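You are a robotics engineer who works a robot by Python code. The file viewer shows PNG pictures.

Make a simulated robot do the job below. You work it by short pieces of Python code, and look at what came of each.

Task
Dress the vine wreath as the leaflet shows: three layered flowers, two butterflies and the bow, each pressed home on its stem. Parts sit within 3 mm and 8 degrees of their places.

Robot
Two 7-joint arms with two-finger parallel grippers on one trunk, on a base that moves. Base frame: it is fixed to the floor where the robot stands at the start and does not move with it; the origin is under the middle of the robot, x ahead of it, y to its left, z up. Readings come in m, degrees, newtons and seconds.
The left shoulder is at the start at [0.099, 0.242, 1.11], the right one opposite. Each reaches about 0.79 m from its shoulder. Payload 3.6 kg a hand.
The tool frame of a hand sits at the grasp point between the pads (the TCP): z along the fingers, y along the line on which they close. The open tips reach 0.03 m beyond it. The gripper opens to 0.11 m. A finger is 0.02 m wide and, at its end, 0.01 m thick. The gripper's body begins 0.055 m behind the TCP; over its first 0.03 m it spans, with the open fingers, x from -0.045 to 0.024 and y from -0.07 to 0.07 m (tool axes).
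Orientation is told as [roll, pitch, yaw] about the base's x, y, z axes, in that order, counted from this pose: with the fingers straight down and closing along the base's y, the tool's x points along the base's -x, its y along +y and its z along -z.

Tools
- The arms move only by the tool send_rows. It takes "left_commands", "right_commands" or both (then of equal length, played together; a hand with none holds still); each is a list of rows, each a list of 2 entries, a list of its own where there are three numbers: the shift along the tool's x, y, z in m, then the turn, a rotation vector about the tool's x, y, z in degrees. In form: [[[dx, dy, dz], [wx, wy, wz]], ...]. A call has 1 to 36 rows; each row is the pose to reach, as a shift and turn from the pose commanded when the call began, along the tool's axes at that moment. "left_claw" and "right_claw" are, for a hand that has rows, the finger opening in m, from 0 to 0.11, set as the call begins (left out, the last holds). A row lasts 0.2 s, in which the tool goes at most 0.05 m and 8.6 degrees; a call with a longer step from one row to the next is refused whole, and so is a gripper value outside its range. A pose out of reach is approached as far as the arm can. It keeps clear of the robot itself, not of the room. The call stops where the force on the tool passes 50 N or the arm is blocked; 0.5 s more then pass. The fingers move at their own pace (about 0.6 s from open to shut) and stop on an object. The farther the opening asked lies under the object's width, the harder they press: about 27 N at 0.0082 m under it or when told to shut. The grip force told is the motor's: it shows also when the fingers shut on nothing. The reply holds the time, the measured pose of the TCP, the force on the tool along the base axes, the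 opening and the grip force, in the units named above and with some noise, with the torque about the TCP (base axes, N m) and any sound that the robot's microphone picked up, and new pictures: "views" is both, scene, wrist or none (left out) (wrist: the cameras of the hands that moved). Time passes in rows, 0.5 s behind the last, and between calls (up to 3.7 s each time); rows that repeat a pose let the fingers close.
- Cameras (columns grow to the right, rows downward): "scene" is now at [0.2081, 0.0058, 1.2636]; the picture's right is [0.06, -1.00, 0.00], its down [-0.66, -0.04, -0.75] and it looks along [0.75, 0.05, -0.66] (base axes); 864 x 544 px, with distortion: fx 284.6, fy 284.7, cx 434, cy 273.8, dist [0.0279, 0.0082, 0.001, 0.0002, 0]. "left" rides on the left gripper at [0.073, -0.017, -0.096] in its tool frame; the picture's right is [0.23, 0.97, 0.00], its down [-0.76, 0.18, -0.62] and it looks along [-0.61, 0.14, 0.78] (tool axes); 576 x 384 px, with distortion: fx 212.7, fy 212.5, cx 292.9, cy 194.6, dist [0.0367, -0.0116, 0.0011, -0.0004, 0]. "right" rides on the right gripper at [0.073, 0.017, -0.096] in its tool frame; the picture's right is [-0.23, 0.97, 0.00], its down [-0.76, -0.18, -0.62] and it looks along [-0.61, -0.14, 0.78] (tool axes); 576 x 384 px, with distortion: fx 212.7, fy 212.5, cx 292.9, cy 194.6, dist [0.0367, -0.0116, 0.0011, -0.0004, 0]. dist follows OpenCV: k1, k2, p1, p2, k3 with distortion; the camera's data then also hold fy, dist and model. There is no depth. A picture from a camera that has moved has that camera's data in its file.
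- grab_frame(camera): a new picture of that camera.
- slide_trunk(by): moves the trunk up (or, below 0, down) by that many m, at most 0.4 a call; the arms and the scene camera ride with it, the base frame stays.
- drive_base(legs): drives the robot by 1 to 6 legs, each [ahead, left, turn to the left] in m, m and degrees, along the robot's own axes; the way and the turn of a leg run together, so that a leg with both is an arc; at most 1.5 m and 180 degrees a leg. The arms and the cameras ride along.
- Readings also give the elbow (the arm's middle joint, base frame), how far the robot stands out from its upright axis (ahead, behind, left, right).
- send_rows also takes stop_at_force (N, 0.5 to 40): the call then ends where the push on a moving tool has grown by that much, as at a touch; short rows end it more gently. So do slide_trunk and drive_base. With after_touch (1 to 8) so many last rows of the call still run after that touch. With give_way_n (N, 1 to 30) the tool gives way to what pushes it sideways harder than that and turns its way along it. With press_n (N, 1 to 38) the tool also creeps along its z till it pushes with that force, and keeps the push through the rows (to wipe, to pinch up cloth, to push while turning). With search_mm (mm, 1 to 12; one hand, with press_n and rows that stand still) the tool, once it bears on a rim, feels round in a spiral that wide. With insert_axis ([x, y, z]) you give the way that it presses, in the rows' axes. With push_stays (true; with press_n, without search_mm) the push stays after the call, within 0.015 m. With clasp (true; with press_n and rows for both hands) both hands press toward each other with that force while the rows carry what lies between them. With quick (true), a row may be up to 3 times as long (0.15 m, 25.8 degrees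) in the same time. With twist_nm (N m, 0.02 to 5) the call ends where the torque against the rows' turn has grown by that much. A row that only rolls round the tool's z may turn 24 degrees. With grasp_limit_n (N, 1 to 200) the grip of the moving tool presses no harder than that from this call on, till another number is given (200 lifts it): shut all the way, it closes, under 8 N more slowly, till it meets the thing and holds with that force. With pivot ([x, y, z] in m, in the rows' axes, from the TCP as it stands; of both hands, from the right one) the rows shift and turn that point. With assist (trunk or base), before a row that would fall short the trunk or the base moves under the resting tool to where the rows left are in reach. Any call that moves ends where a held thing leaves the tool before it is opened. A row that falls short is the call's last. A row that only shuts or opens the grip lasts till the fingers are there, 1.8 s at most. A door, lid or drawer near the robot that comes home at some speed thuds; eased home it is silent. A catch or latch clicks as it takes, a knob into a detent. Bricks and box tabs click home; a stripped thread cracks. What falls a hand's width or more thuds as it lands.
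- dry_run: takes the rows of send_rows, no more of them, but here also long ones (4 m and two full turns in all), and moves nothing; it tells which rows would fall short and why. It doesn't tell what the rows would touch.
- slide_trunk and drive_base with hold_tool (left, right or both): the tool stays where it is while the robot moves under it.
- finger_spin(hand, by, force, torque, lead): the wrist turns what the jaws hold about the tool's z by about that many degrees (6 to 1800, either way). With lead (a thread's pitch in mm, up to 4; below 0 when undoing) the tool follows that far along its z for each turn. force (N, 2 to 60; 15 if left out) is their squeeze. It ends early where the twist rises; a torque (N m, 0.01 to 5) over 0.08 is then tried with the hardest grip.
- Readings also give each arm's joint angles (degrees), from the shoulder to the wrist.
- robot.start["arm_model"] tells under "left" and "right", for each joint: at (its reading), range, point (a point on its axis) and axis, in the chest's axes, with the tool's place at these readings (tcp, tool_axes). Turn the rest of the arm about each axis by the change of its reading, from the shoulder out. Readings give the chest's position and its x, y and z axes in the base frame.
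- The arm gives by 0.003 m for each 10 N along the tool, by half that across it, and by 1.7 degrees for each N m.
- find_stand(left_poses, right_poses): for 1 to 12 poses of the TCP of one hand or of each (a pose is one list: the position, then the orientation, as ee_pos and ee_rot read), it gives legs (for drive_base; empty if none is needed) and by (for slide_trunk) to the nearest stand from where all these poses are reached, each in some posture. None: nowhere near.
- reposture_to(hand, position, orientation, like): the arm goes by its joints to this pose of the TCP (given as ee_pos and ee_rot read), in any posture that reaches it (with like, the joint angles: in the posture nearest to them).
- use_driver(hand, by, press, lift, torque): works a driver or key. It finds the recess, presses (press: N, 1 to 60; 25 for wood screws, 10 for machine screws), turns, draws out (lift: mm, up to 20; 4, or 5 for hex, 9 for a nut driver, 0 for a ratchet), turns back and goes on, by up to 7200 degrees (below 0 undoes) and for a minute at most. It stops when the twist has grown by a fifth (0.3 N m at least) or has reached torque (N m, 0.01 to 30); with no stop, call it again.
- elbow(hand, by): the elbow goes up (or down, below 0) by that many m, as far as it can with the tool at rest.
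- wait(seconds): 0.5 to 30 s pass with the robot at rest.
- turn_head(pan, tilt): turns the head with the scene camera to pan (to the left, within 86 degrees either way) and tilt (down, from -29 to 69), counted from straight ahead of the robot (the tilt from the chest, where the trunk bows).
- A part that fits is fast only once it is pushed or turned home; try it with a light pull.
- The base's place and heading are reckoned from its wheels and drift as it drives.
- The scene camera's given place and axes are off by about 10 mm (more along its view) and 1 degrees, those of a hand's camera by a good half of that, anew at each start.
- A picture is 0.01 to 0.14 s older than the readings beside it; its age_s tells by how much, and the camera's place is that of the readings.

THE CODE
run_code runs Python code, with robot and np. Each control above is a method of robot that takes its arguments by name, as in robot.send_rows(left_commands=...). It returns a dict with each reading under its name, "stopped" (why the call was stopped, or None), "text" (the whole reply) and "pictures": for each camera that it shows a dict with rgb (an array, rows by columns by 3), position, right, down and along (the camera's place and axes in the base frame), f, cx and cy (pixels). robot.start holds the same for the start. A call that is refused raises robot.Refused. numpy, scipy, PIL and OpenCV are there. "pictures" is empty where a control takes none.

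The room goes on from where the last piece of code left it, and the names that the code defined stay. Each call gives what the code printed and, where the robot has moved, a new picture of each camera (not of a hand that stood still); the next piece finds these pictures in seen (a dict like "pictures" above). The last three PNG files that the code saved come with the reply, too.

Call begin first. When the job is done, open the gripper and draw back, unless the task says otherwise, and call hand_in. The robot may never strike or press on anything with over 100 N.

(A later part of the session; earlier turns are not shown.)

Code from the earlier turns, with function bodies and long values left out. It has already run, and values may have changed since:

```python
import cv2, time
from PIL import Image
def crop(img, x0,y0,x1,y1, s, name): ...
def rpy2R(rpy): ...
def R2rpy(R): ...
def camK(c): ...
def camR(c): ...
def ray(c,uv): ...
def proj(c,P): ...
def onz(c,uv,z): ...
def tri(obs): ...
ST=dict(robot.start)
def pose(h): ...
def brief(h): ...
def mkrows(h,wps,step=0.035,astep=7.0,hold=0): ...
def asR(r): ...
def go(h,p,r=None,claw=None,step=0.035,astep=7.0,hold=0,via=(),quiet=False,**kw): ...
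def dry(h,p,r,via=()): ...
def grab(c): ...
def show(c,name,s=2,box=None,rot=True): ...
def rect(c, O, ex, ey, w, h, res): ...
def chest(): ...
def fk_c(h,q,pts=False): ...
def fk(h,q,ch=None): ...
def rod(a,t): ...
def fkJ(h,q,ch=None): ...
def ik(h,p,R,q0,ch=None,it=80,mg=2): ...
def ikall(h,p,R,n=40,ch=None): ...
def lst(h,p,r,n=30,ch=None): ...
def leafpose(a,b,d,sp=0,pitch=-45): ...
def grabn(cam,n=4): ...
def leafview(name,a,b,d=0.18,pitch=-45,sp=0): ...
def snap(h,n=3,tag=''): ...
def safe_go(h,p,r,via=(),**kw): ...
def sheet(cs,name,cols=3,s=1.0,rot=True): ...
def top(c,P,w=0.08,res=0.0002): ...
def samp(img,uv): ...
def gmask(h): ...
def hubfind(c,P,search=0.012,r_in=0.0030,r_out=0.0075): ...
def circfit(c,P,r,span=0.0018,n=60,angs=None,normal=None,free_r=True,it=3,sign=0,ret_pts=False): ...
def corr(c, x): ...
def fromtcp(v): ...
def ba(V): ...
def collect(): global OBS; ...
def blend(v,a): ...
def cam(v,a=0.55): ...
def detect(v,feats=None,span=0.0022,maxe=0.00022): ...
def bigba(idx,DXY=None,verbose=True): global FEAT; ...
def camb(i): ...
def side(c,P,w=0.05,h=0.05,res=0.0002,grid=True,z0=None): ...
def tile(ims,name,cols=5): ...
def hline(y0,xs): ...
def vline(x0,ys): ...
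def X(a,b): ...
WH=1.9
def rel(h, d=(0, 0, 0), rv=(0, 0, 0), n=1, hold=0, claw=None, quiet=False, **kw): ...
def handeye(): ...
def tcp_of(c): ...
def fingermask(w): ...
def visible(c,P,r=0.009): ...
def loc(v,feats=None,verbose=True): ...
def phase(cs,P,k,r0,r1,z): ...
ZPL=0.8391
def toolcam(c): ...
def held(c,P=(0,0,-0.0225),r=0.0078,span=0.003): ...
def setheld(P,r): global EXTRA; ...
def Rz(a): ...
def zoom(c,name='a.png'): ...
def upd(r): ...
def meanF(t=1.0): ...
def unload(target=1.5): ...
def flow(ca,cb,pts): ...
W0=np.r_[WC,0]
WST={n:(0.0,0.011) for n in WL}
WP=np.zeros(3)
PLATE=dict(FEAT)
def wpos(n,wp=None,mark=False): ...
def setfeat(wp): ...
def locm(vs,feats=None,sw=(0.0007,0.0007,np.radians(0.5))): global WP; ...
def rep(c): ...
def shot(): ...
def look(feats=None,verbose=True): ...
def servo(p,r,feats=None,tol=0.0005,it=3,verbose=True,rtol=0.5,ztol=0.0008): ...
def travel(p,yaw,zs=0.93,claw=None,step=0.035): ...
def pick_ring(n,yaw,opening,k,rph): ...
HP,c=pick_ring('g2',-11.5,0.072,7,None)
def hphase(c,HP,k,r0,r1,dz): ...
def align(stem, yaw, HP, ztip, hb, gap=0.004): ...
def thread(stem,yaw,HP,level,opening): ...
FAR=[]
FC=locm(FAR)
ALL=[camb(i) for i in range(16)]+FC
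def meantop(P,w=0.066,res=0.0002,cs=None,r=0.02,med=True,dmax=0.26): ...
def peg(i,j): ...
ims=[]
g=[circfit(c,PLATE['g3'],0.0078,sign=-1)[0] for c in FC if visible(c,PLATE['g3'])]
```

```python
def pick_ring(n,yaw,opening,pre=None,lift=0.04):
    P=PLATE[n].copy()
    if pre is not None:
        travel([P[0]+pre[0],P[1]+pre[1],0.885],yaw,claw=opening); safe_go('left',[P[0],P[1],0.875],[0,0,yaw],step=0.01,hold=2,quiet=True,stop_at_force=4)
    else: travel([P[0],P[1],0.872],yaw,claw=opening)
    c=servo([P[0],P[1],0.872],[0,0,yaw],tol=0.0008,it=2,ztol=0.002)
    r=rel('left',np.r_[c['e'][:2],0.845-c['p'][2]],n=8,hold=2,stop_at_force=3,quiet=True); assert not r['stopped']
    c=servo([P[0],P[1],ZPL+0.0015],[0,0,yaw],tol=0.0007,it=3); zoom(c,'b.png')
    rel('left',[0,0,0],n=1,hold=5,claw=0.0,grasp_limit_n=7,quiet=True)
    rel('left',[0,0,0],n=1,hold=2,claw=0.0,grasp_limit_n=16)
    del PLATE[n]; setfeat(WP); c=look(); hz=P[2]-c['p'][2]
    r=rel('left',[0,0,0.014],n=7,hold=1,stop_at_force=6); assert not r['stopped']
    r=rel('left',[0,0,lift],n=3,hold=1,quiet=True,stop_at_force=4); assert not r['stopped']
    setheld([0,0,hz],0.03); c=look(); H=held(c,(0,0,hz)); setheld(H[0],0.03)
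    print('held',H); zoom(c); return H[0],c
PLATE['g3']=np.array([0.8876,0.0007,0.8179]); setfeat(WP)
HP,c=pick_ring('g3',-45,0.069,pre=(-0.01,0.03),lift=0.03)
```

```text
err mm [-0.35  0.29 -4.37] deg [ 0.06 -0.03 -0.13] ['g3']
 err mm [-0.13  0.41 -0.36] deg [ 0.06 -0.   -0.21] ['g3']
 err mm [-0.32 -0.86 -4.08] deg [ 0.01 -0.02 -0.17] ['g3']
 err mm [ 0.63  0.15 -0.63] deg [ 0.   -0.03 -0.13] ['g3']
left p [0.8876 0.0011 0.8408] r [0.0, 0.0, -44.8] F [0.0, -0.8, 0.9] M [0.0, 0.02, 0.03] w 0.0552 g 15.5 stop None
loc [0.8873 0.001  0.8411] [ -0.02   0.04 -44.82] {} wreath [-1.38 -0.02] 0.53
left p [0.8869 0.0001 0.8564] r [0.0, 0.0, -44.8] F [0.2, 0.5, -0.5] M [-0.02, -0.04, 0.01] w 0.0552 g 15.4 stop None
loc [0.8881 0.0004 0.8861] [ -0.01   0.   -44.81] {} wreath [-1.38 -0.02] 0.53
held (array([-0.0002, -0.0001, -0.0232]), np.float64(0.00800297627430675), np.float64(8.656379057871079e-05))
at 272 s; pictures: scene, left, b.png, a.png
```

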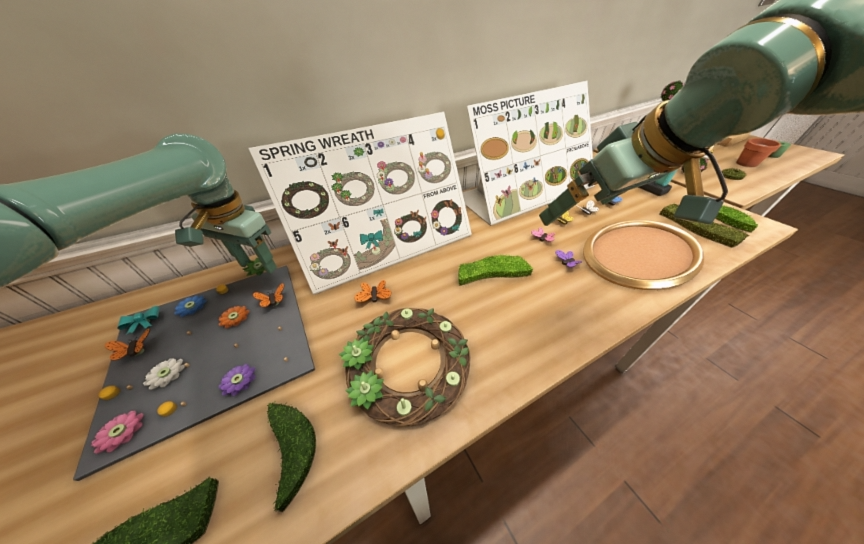

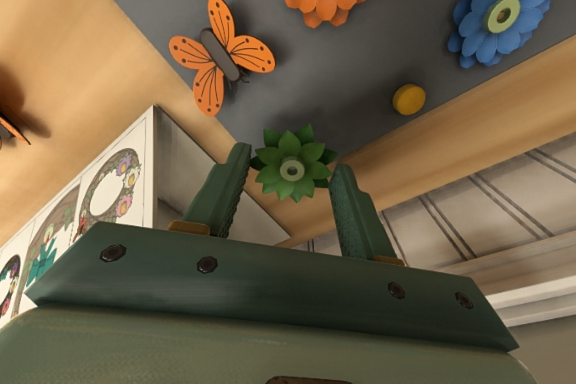

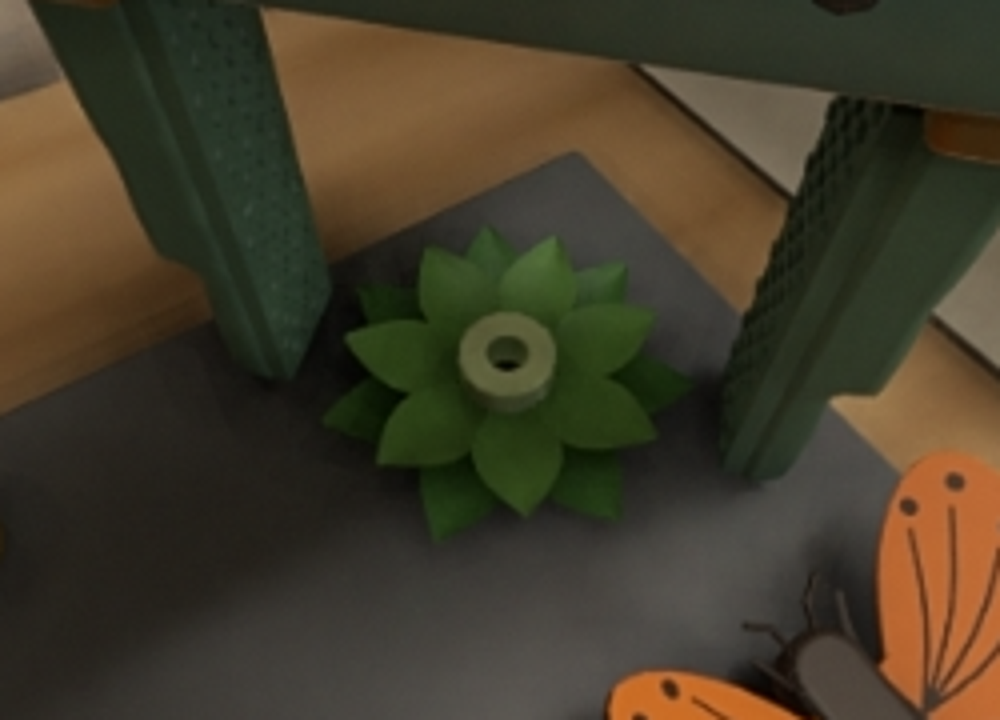

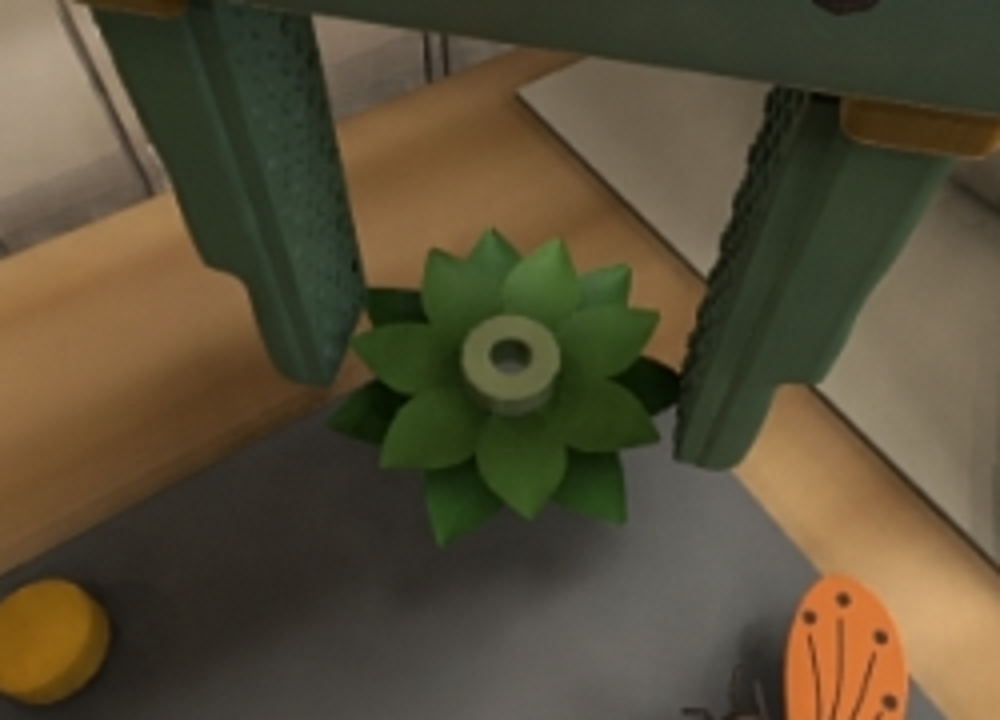

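```python
safe_go('left',[0.72,0.04,0.935],[0,0,-45],via=[([0.865,0.025,0.895],[0,0,-45])],step=0.025,quiet=True)
print(thread('s3',-107.8,HP,0,0.069))
```

```text
err mm [-1.7  -0.95  0.8 ] deg [ 0.27 -0.18 -0.22] ['s1', 's2', 's6']
 err mm [-0.01  0.32  0.22] deg [-0.29  0.2   0.31] ['s1', 's2', 's6']
 err mm [ 0.1   1.01 -1.36] deg [-0.33  0.05  0.27] ['s1', 's2', 's4', 's6']
 err mm [-0.28 -0.33 -0.08] deg [ 0.14 -0.33 -0.23] ['s1', 's2', 's4', 's6']
left p [ 0.4884 -0.1595  0.8774] r [-0.1, -0.2, -107.6] F [-0.4, -0.1, 0.8] M [0.02, -0.02, 0.0] w 0.0552 g 15.3 stop None
loc [ 0.4884 -0.1595  0.878 ] [  -0.16   -0.27 -107.54] {'s1': [0.2, -0.4], 's2': [0.2, 0.1], 's4': [0.0, 0.1], 's6': [-0.1, -0.1]} wreath [-1.38 -1.24] 0.64
err [ 0.05 -0.55] (array([-0.0001, -0.0001, -0.0232]), np.float64(0.007940094599377967), np.float64(8.836422685122916e-05))
left p [ 0.4885 -0.1591  0.8585] r [-0.2, -0.2, -107.6] F [-0.7, 0.5, 1.5] M [0.02, 0.0, -0.02] w 0.0552 g 15.4 stop stopped in row 19 (left hand): the force on the tool changed by as much as was asked; the commanded pose now lies on the row's line, as far along as the tool got
loc [ 0.4888 -0.1596  0.858 ] [  -0.21   -0.18 -107.58] {'s1': [0.1, -0.3], 's2': [0.1, 0.5], 's6': [-0.0, -0.0]} wreath [-1.35 -0.85] 0.62
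over seat mm -0.34 err [-0.31 -0.  ]
left p [ 0.4878 -0.1578  0.8581] r [-0.2, -0.2, -107.6] F [-0.9, 1.2, 10.2] M [0.07, -0.02, 0.02] w 0.0552 g 15.7 stop None
mean F [-0.13, 1.67, 9.83] p [0.4878, -0.1578, 0.8581] w 0.0552
left p [ 0.4877 -0.1579  0.8577] r [-0.2, -0.2, -107.6] F [-0.4, 0.0, -0.1] M [0.01, 0.0, 0.0] w 0.0694 g 0.1 stop None
loc [ 0.4886 -0.1584  0.9184] [  -0.22   -0.22 -107.59] {'s1': [0.3, -0.4], 's2': [0.3, -0.1], 's3': [-0.4, 0.5], 's4': [0.1, 0.0], 's6': [-0.1, -0.0]} wreath [-1.63 -0.83] 0.5
True
at 292 s; pictures: scene, left, a.png, b.png
```

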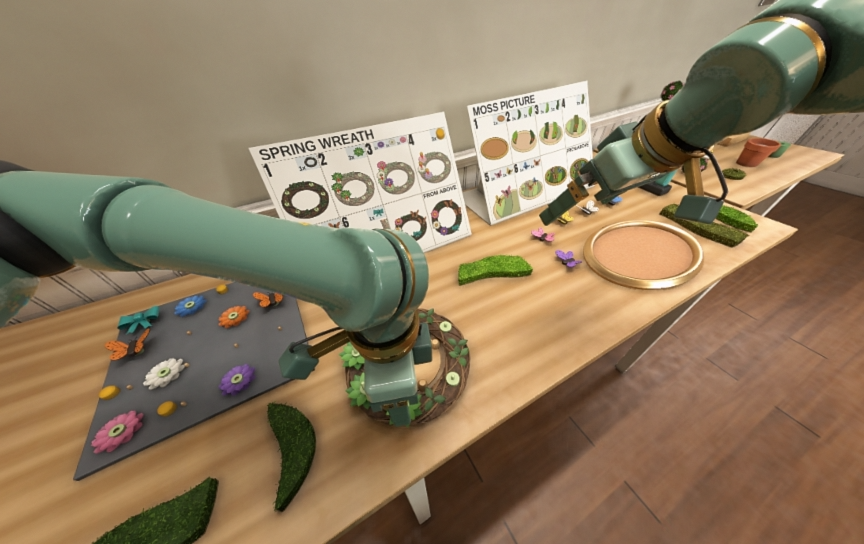

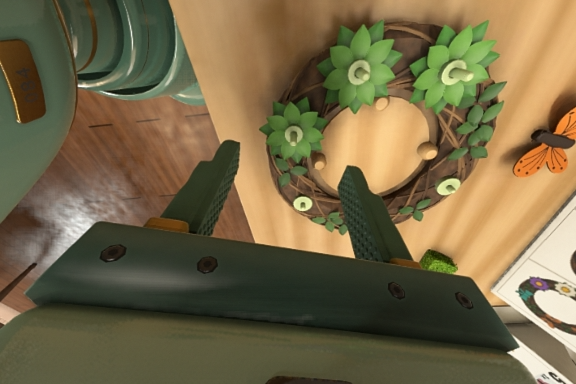

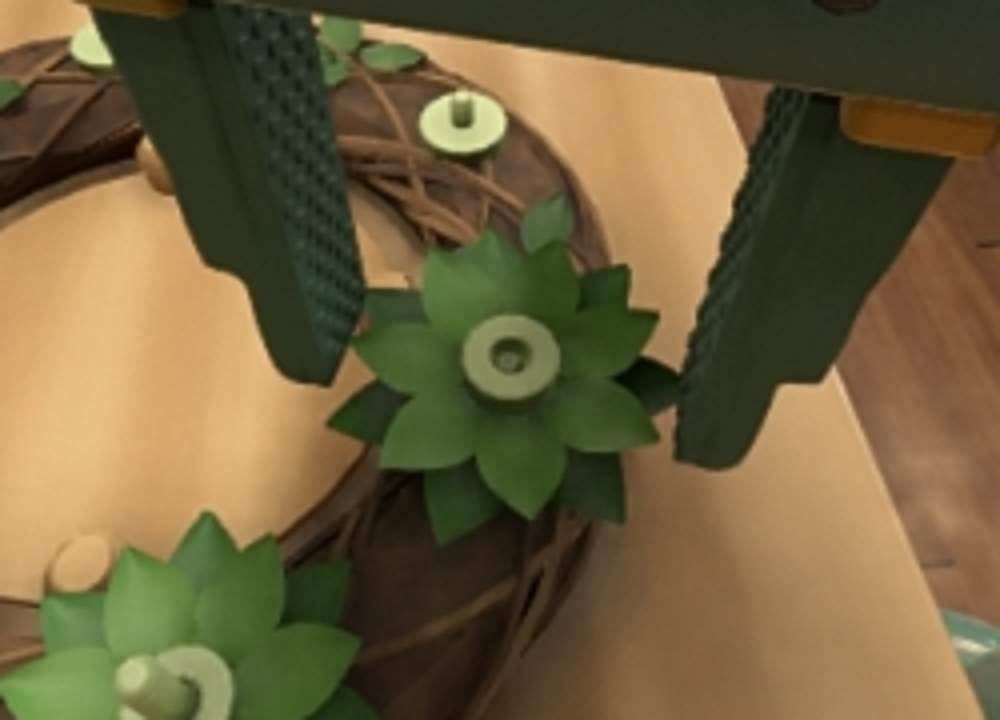

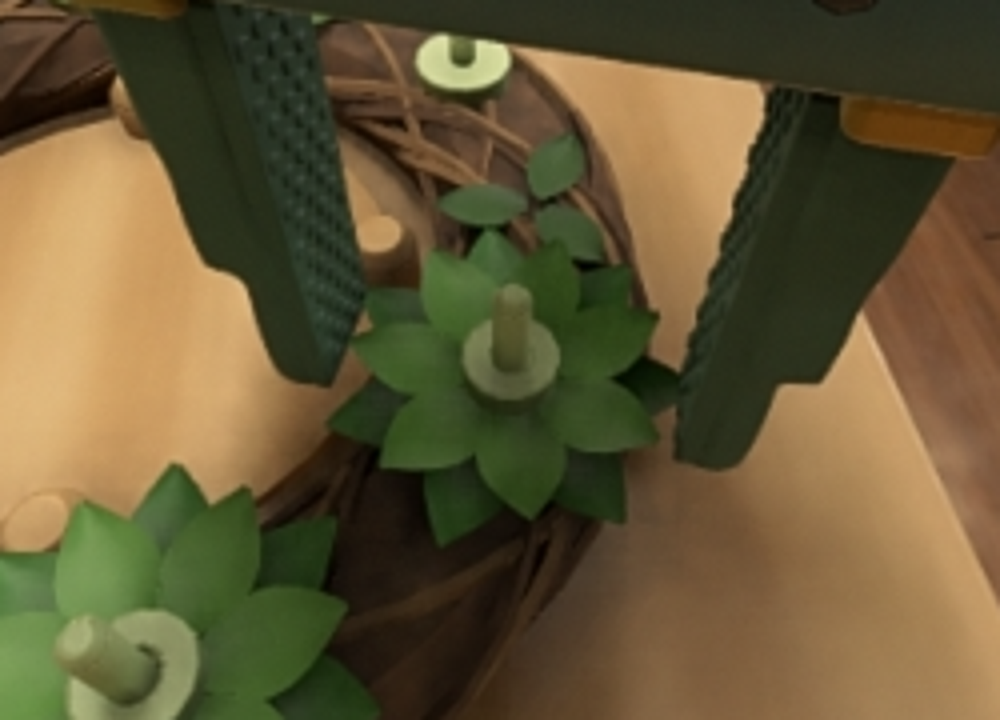

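```python
travel([0.55,-0.14,0.95],-100,claw=0.11)
c=look()
for n in('s1','s2','s3'):
    Q,r_,e=circfit(c,wpos(n)+[0,0,0.009],0.0078,sign=-1); print(n,np.round((Q-wpos(n))*1e3,2),round(r_*1e3,2),'phase',phase([c],Q,7,0.027,0.029,0.8305),'want',WH+np.degrees(WP[2]))
Image.fromarray(top(c,np.r_[W0[:2],0.831],0.25,0.00025)).save('c.png')
HP,c=pick_ring('purple',-31.3,0.067)
```

```text
loc [ 0.5501 -0.1393  0.9506] [  -0.07    0.13 -100.17] {'s1': [0.3, -0.2], 's2': [0.2, 0.1], 's3': [-0.4, 0.3], 's4': [0.0, 0.0], 's5': [-0.1, -0.1]} wreath [-1.75 -0.59] 0.43
s1 [-0.19 -0.2   9.  ] 7.84 phase [1.1419] want 2.334321750646833
s2 [-0.21  0.06  9.  ] 7.88 phase [3.2143] want 2.334321750646833
s3 [0.42 0.44 9.  ] 7.86 phase [] want 2.334321750646833
 err mm [ 0.11 -0.69  0.08] deg [ 0.26 -0.05 -0.18] ['purple', 'pink']
 err mm [-0.36  0.35 -4.56] deg [ 0.18 -0.   -0.05] ['purple', 'white']
 err mm [ 0.07  0.15 -1.13] deg [ 0.22  0.02 -0.03] ['purple', 'white']
 err mm [ 0.2   0.08 -0.36] deg [ 0.24 -0.   -0.13] ['purple']
left p [0.6663 0.065  0.8405] r [-0.2, 0.0, -31.2] F [-0.2, -0.8, -0.6] M [0.01, 0.03, -0.01] w 0.053 g 14.4 stop None
loc [0.6661 0.0651 0.8403] [ -0.22   0.05 -31.22] {'white': [0.0, -0.0]} wreath [-1.75 -0.59] 0.43
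left p [0.665  0.0653 0.8557] r [-0.2, 0.0, -31.2] F [0.8, -0.5, -0.1] M [0.0, -0.02, 0.02] w 0.053 g 15.2 stop None
loc [0.6655 0.065  0.8952] [ -0.19  -0.09 -31.11] {'pink': [-0.1, -0.1], 'white': [0.1, 0.2], 's1': [0.1, -0.1]} wreath [-1.81 -1.19] 0.27
held (array([-0.0003, -0.0002, -0.022 ]), np.float64(0.007930828470546405), np.float64(8.960553254798479e-05))
at 308 s; pictures: scene, left, c.png, b.png, a.png
```

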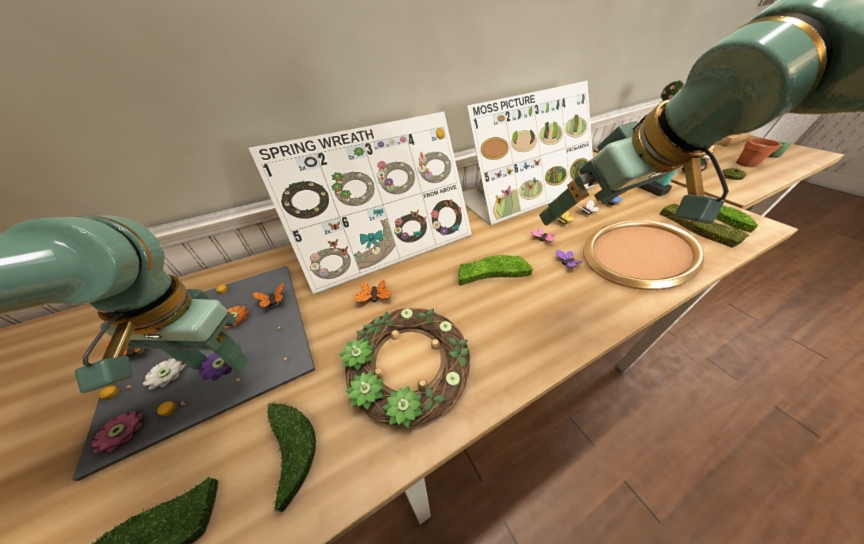

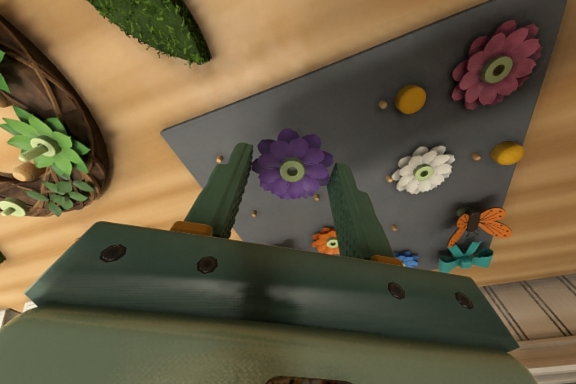

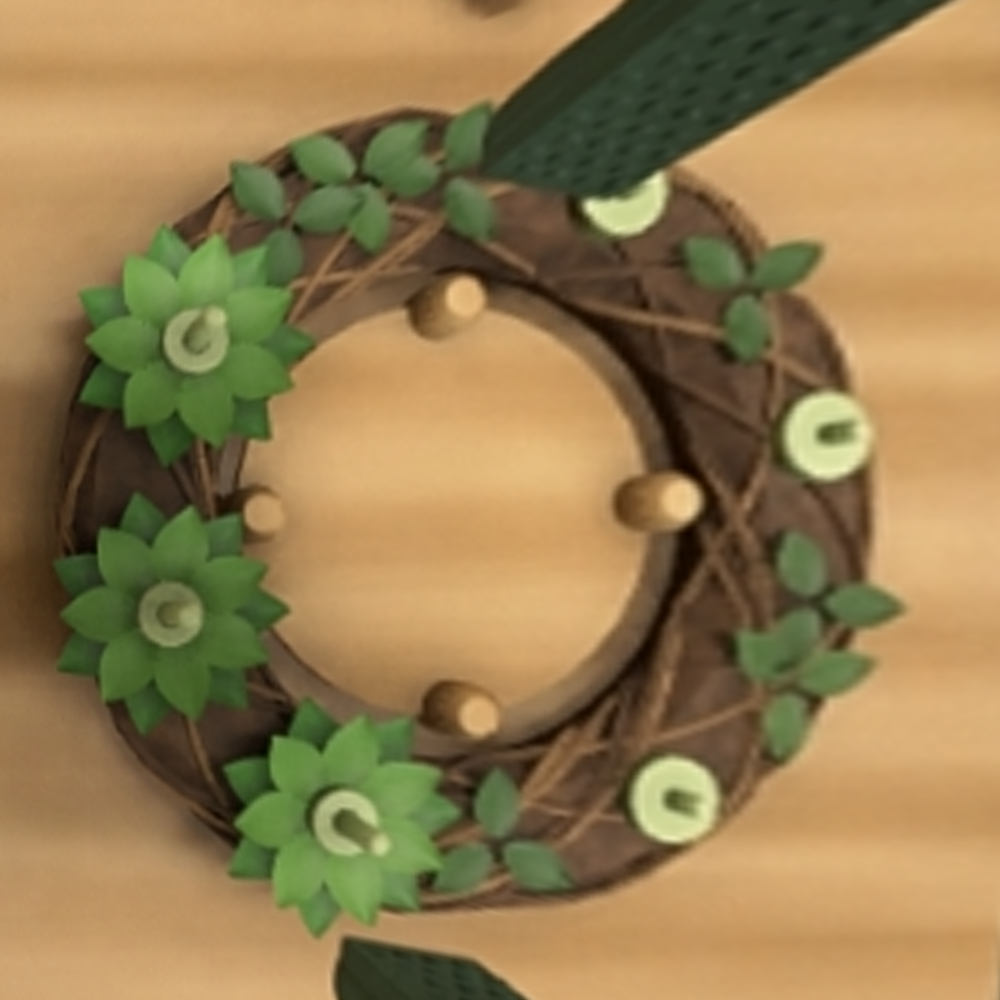

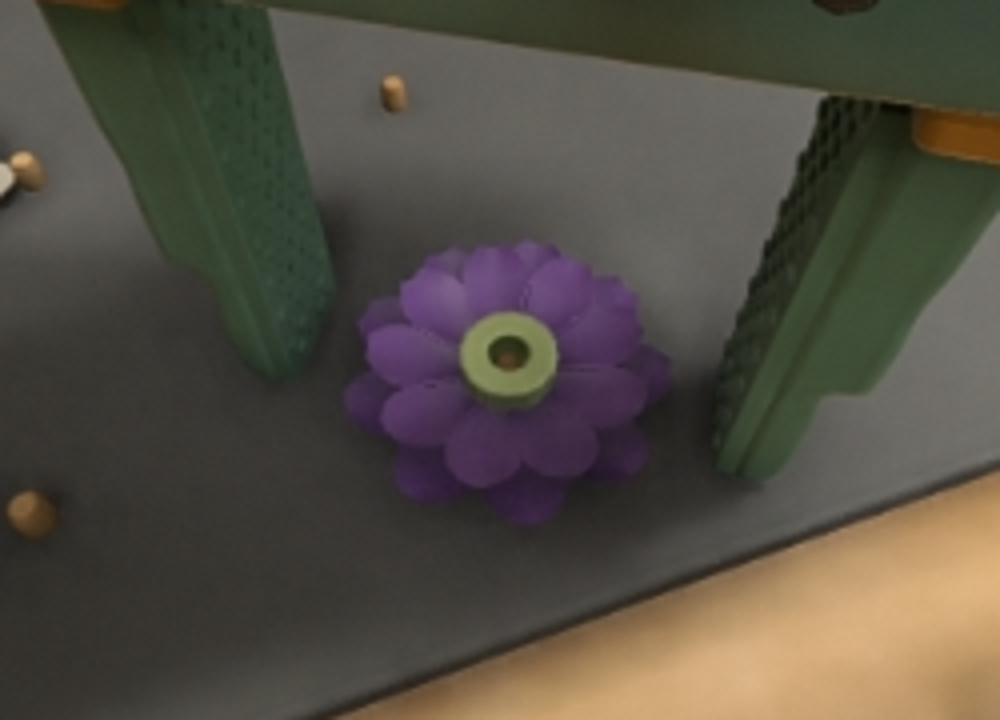

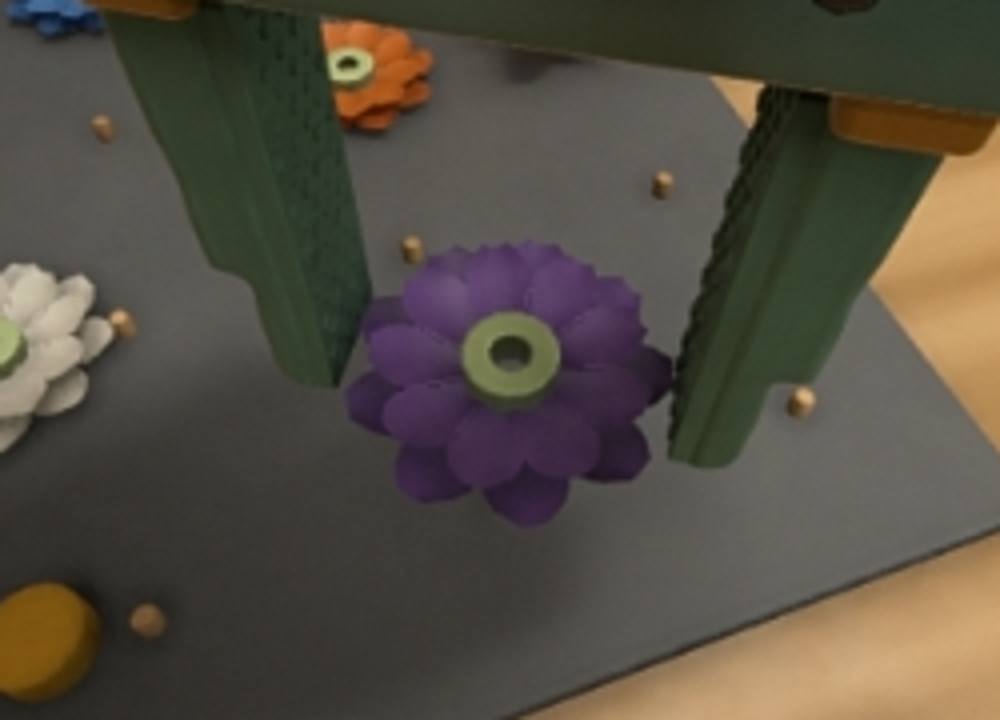

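```python
print(thread('s3',-127.6,HP,1,0.066))
```

```text
err mm [-0.67  0.6   0.13] deg [0.15 0.13 0.32] ['s2', 's5', 's6']
 err mm [-0.07 -0.35 -1.24] deg [0.11 0.21 0.31] ['s2', 's5', 's6']
left p [ 0.4873 -0.1595  0.8776] r [0.3, 0.0, -127.9] F [-0.7, -0.2, 0.4] M [-0.03, 0.03, 0.0] w 0.053 g 14.6 stop None
loc [ 0.4882 -0.1595  0.8773] [   0.28   -0.03 -127.92] {'s2': [0.2, -0.1], 's5': [0.1, 0.1], 's6': [-0.1, -0.1]} wreath [-1.67 -0.35] 0.75
err [-0.2   0.11] (array([-0.0002, -0.0001, -0.022 ]), np.float64(0.00796366446840928), np.float64(1.4401995409593205e-05))
left p [ 0.4881 -0.1594  0.8659] r [0.3, 0.1, -127.9] F [0.1, 0.4, 1.7] M [0.03, 0.01, 0.0] w 0.053 g 15.4 stop stopped in row 14 (left hand): the force on the tool changed by as much as was asked; the commanded pose now lies on the row's line, as far along as the tool got
loc [ 0.4881 -0.1594  0.8656] [   0.23   -0.   -127.91] {'s2': [0.2, -0.1], 's5': [0.1, 0.1], 's6': [-0.1, -0.1]} wreath [-1.73 -0.1 ] 0.77
over seat mm -0.61 err [-0.27  0.2 ]
left p [ 0.4879 -0.1594  0.8658] r [0.4, 0.1, -127.9] F [0.4, -0.2, 6.8] M [0.01, -0.03, 0.02] w 0.053 g 14.4 stop None
mean F [0.99, 0.29, 7.23] p [0.4878, -0.1594, 0.8658] w 0.053
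left p [ 0.4884 -0.1598  0.8655] r [0.3, 0.1, -127.9] F [-0.5, 0.1, -0.1] M [-0.03, 0.01, -0.01] w 0.0662 g 0.0 stop None
loc [ 0.4883 -0.1589  0.9263] [   0.19    0.07 -127.94] {'s2': [0.4, -0.2], 's3': [-0.3, 0.1], 's5': [0.1, 0.0], 's6': [-0.1, -0.0]} wreath [-1.22 -0.28] 0.7
True
at 325 s; pictures: scene, left, a.png, b.png
```

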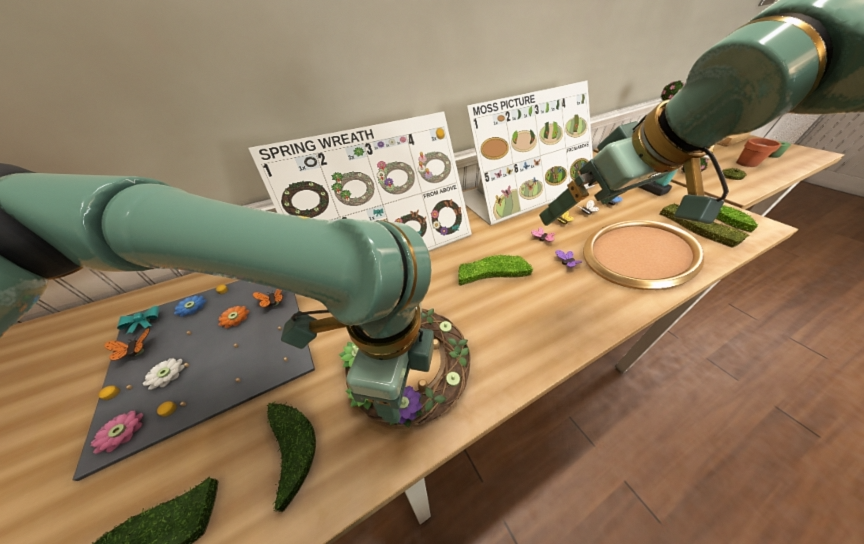

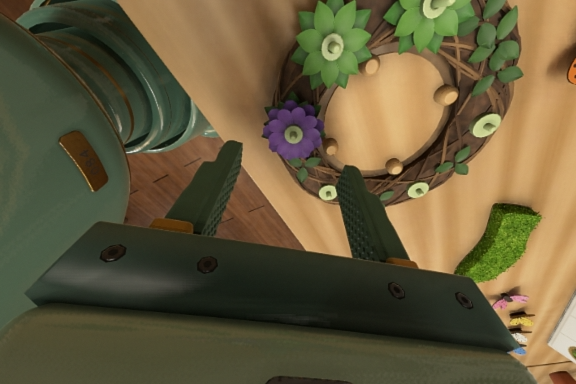

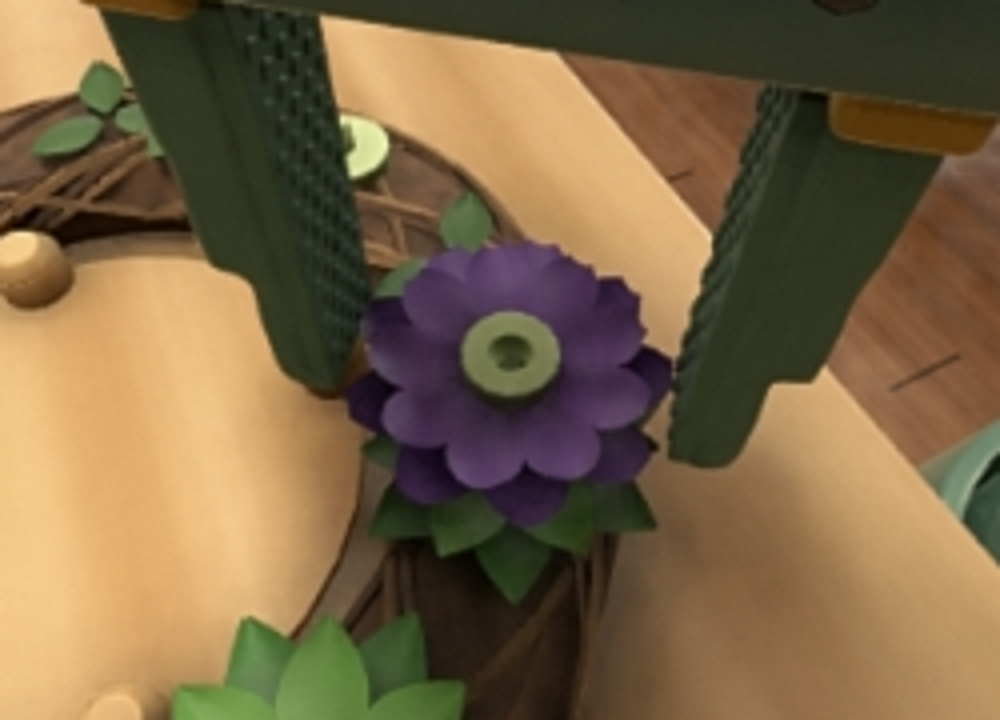

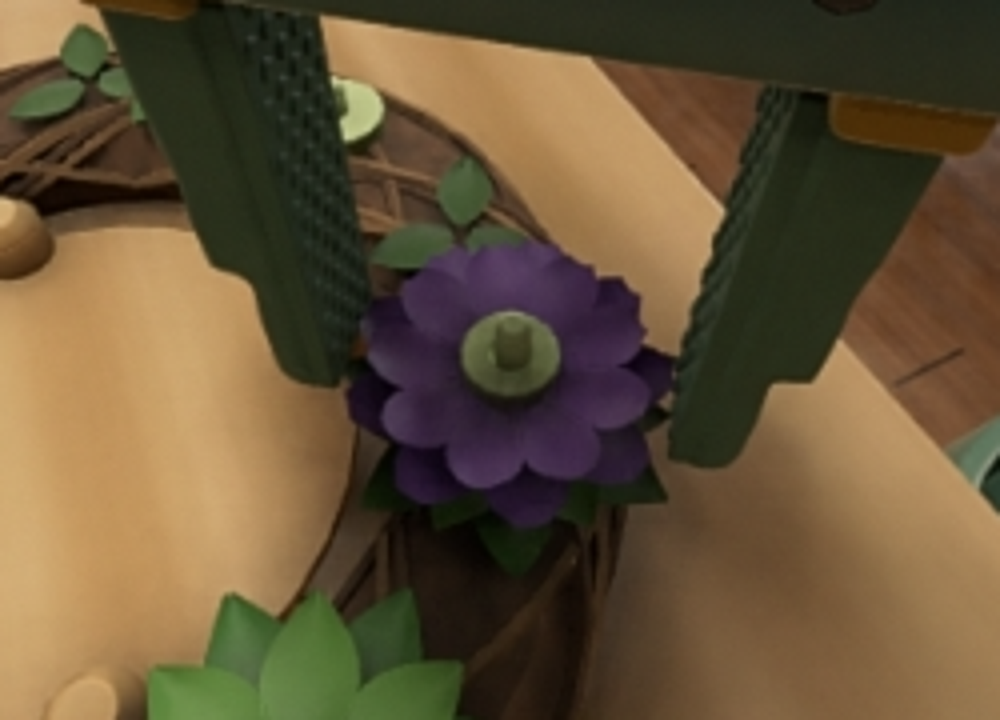

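```python
HP,c=pick_ring('white',-94.5,0.067)
```

```text
err mm [ 1.75 -0.62 -0.81] deg [-0.07 -0.12 -0.13] ['pink', 'blue', 'white']
 err mm [-0.71 -0.63 -0.29] deg [ 0.02 -0.02 -0.21] ['pink', 'blue']
 err mm [-0.35  0.3  -0.48] deg [-0.04 -0.05 -0.17] ['pink', 'blue', 'white']
 err mm [-0.22  0.63 -4.36] deg [-0.01 -0.08 -0.2 ] ['pink', 'blue', 'white']
 err mm [ 0.2   0.44 -0.93] deg [-0.02 -0.07 -0.15] ['pink', 'blue', 'white']
 err mm [ 0.26 -0.77 -0.34] deg [-0.12 -0.04 -0.19] ['pink', 'blue', 'white']
 err mm [-0.02  0.28  0.24] deg [-0.06 -0.08 -0.16] ['pink', 'blue', 'white']
left p [0.7379 0.1699 0.8402] r [-0.2, 0.1, -94.2] F [-0.4, 0.3, 0.2] M [-0.01, -0.02, -0.01] w 0.0541 g 15.1 stop None
loc [0.7373 0.1698 0.8402] [ -0.16   0.09 -94.3 ] {'pink': [-0.0, -0.0], 'blue': [-0.0, -0.0]} wreath [-1.22 -0.28] 0.7
left p [0.7357 0.1704 0.8549] r [-0.2, 0.1, -94.2] F [0.1, -0.7, 1.5] M [-0.03, 0.05, -0.01] w 0.0541 g 15.2 stop None
loc [0.7377 0.1695 0.8947] [ -0.13   0.03 -94.3 ] {'pink': [-0.0, -0.0], 'blue': [-0.0, 0.0]} wreath [-1.22 -0.28] 0.7
held (array([-0.001 , -0.0002, -0.0221]), np.float64(0.007462478005460303), np.float64(0.00011315918144187131))
at 342 s; pictures: scene, left, b.png, a.png
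```

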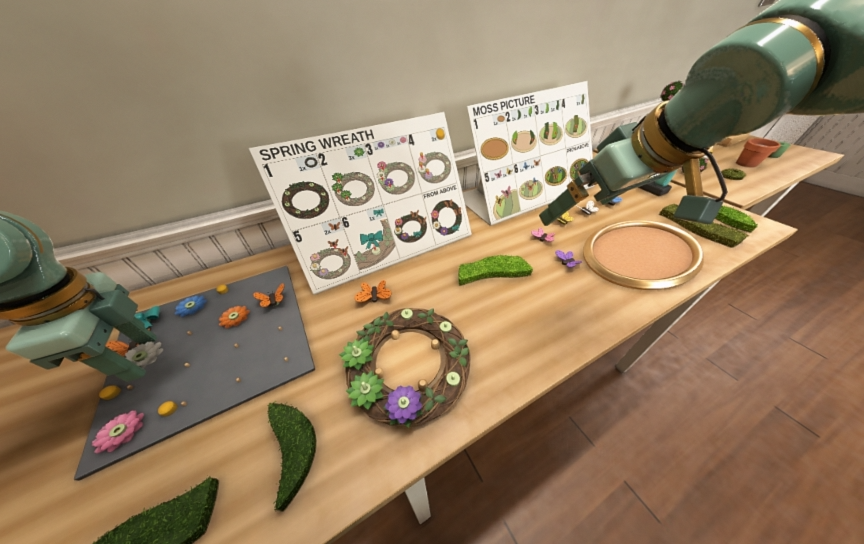

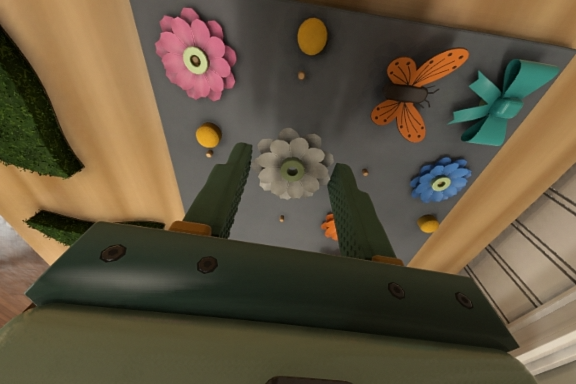

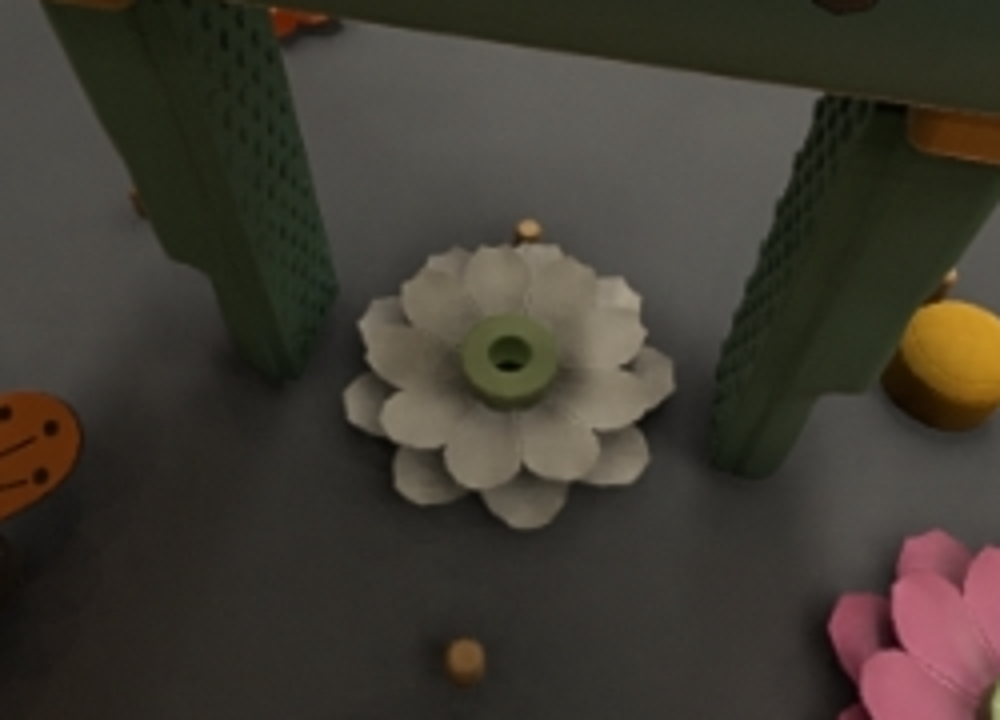

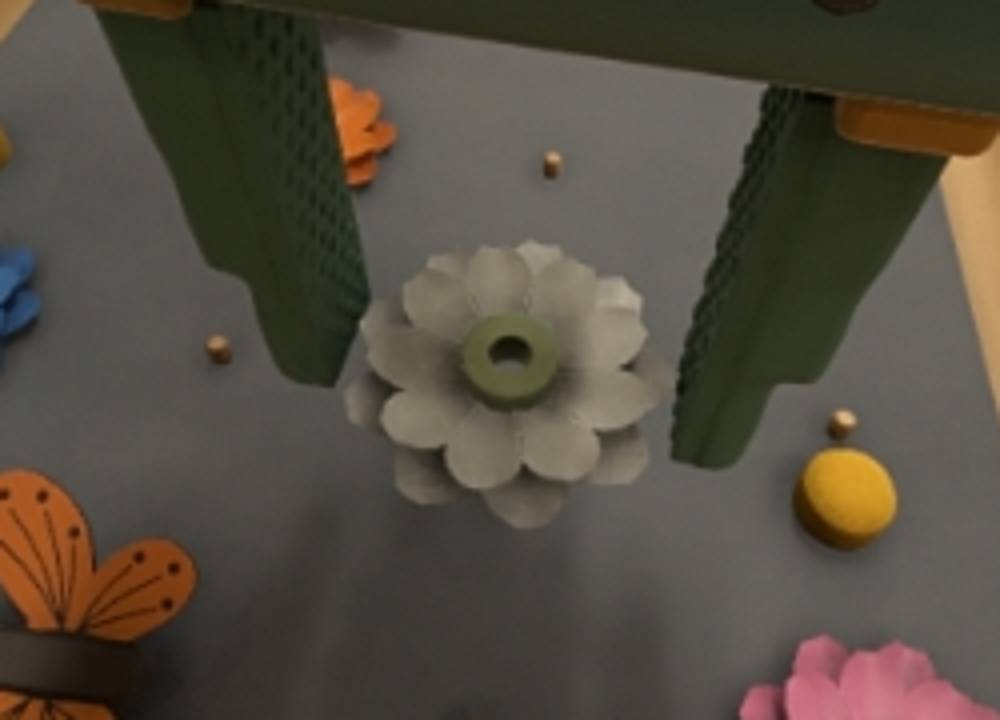

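```python
def chroma(c,w=(0,1,-1),g=3):
    d=dict(c); s=np.clip(c['rgb'].astype(np.float32)@np.array(w,np.float32)*g+40,0,255); d['rgb']=np.repeat(s[...,None],3,2); return d
H=held(chroma(c,(-0.4,1,-0.6)),(0,0,HP[2])); print(H, circfit(toolcam(c),(0,0,HP[2]),0.0034,span=0.0012,sign=1,angs=np.radians(np.arange(-100,101,5))))
print(circfit(toolcam(c),(0,0,HP[2]),0.0078,span=0.0012,sign=0))
HP=H[0]; setheld(HP,0.03)
if np.linalg.norm(HP[:2])<0.0012: print(thread('s2',-167.4,HP,1,0.066))
```

```text
(array([-0.0006, -0.0001, -0.0221]), np.float64(0.007934265233786462), np.float64(0.00019371197652648614)) (array([-0.0005, -0.0001, -0.0221]), np.float64(0.003506840616660222), np.float64(1.0187489917566374e-05))
(array([-0.0005, -0.    , -0.0221]), np.float64(0.007868326244279359), np.float64(0.00012643625692890717))
 err mm [-1.5  -0.47  1.01] deg [0.09 0.03 0.21] ['s1', 's5', 's6']
 err mm [ 0.32 -0.46  0.43] deg [ 0.09 -0.03  0.16] ['s1', 's5', 's6']
 err mm [ 0.05  0.02 -1.57] deg [ 0.1  -0.03  0.18] ['s1', 's3', 's5', 's6']
 err mm [-0.    0.13 -0.4 ] deg [ 0.11 -0.04  0.25] ['s1', 's3', 's5', 's6']
left p [ 0.5384 -0.1136  0.8778] r [0.0, 0.0, -167.6] F [-0.5, -0.6, 0.3] M [0.01, -0.03, 0.03] w 0.0541 g 15.5 stop None
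loc [ 0.539  -0.1147  0.8773] [   0.01    0.01 -167.6 ] {'s1': [0.2, 0.0], 's3': [0.0, 0.3], 's5': [-0.0, -0.0]} wreath [-1.79  0.27] 0.71
err [-0.2  -0.55] (array([-0.0003,  0.    , -0.0221]), np.float64(0.007874634849209508), np.float64(0.00010134665513558244))
left p [ 0.539  -0.1161  0.8665] r [0.0, 0.0, -167.6] F [-0.9, 0.2, 1.5] M [0.04, 0.0, -0.02] w 0.0541 g 15.9 stop stopped in row 12 (left hand): the force on the tool changed by as much as was asked; the commanded pose now lies on the row's line, as far along as the tool got
loc [ 0.5397 -0.1158  0.8663] [   0.01   -0.   -167.61] {'s1': [-0.1, -0.0], 's5': [0.0, 0.0]} wreath [-1.64 -0.46] 0.68
over seat mm -0.02 err [-0.71 -0.17]
left p [ 0.5388 -0.1161  0.8664] r [0.1, 0.1, -167.6] F [1.6, 0.3, 6.9] M [0.02, -0.03, 0.01] w 0.0541 g 14.8 stop None
mean F [0.58, 0.06, 6.61] p [0.5387, -0.1161, 0.8664] w 0.0541
left p [ 0.5389 -0.1173  0.866 ] r [0.0, 0.0, -167.6] F [-0.8, -0.1, 0.1] M [0.0, 0.01, -0.04] w 0.0663 g 0.0 stop None
loc [ 0.5381 -0.1157  0.9266] [   0.12    0.05 -167.6 ] {'s1': [0.1, -0.6], 's3': [-0.1, 0.1], 's5': [0.1, -0.0], 's6': [-0.1, 0.0]} wreath [-1.97 -0.5 ] 0.58
True
at 360 s; pictures: scene, left, a.png, b.png
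```

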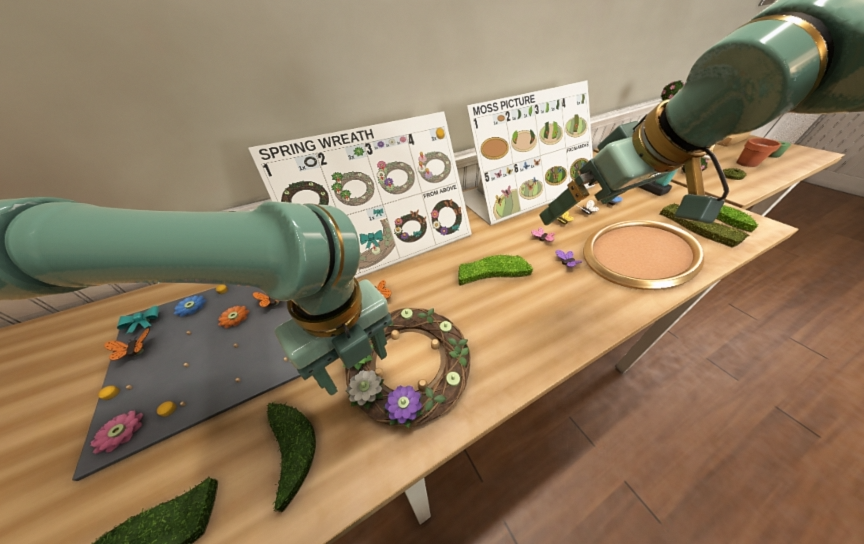

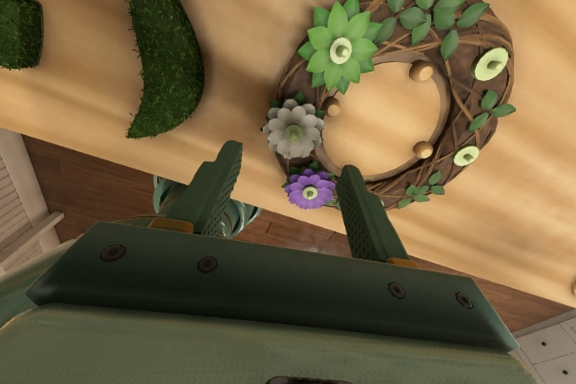

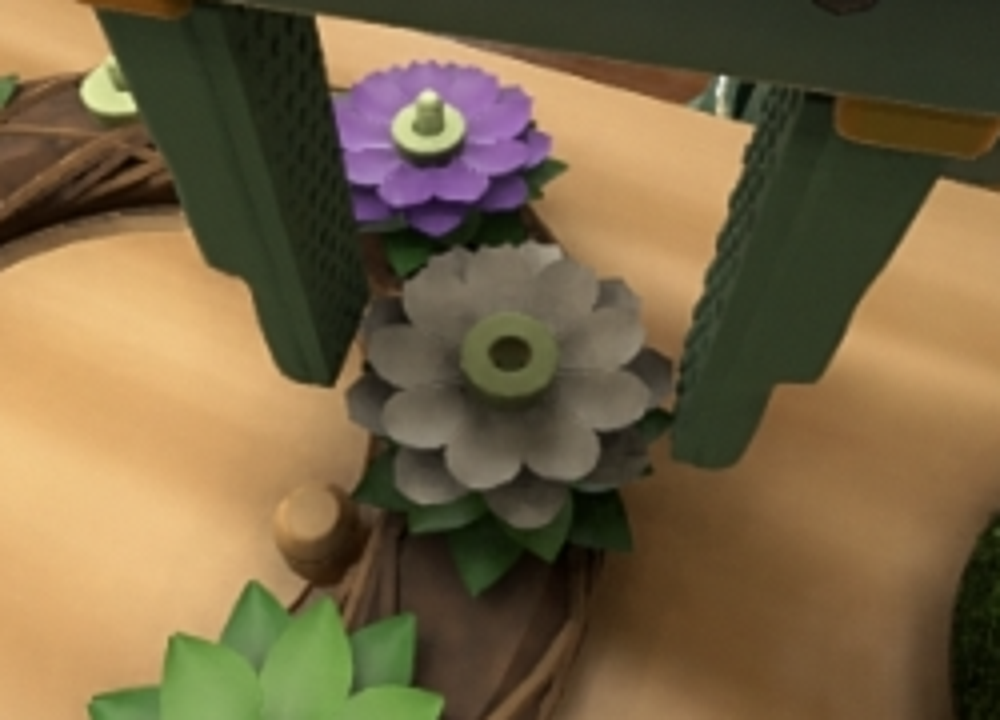

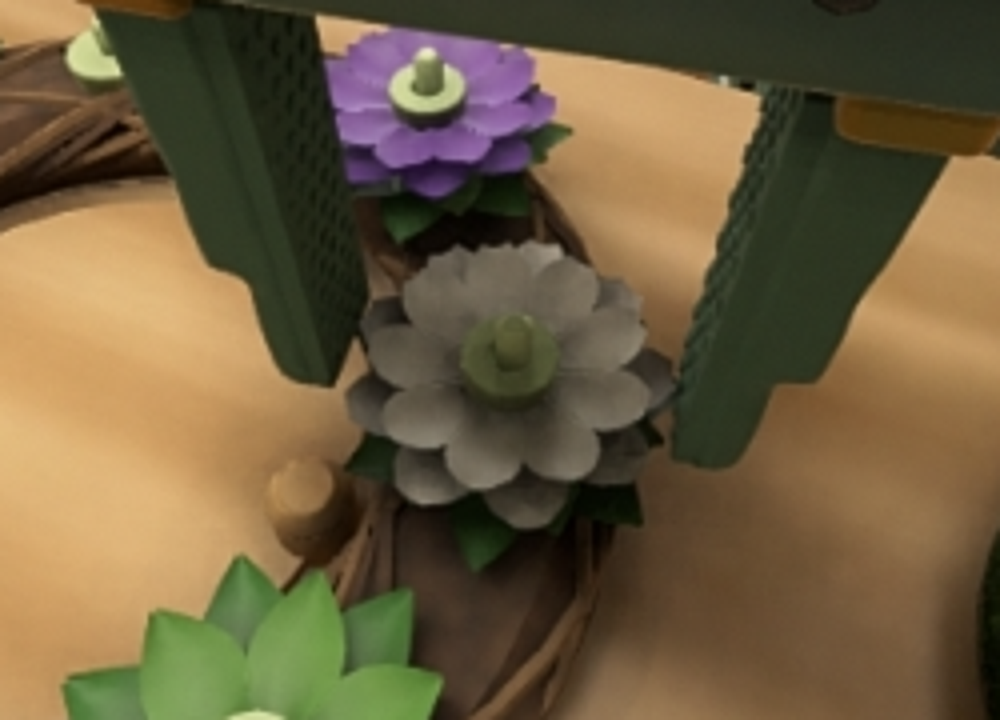

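```python
WST['s2']=None; setfeat(WP)
HP,c=pick_ring('pink',-45.6,0.067)
print(ST['left_joint angles'],ST['left_elbow'])
```

```text
err mm [ 1.53 -1.68 -0.95] deg [-0.18 -0.17  0.29] ['pink']
 err mm [-0.41  0.44  0.1 ] deg [ 0.12  0.18 -0.3 ] ['pink']
 err mm [ 0.14 -0.02 -3.51] deg [ 0.12  0.15 -0.3 ] ['pink']
 err mm [ 0.06 -0.17 -1.99] deg [0.1  0.13 0.21] ['pink']
 err mm [ 0.11 -0.46  0.12] deg [-0.17 -0.33 -0.29] ['pink']
left p [0.663  0.2143 0.8401] r [0.0, 0.5, -45.6] F [-1.9, 0.8, -0.3] M [0.05, 0.06, 0.0] w 0.0548 g 14.8 stop None
loc [0.6635 0.2136 0.8407] [  0.04   0.47 -45.64] {} wreath [-1.97 -0.5 ] 0.58
left p [0.6645 0.2146 0.8524] r [0.1, 0.4, -45.6] F [-0.7, 1.0, -0.6] M [0.02, 0.04, 0.01] w 0.0548 g 15.2 stop None
loc [0.6632 0.2139 0.8947] [  0.16   0.43 -45.62] {} wreath [-1.97 -0.5 ] 0.58
held (array([ 0.0009, -0.0002, -0.0225]), np.float64(0.007887115252110043), np.float64(8.89871774407026e-05))
[99.6, 99.6, -93.7, 125.5, 118.4, -102.4, 40.1] [0.4717, 0.426, 1.1119]
at 376 s; pictures: scene, left, b.png, a.png
```

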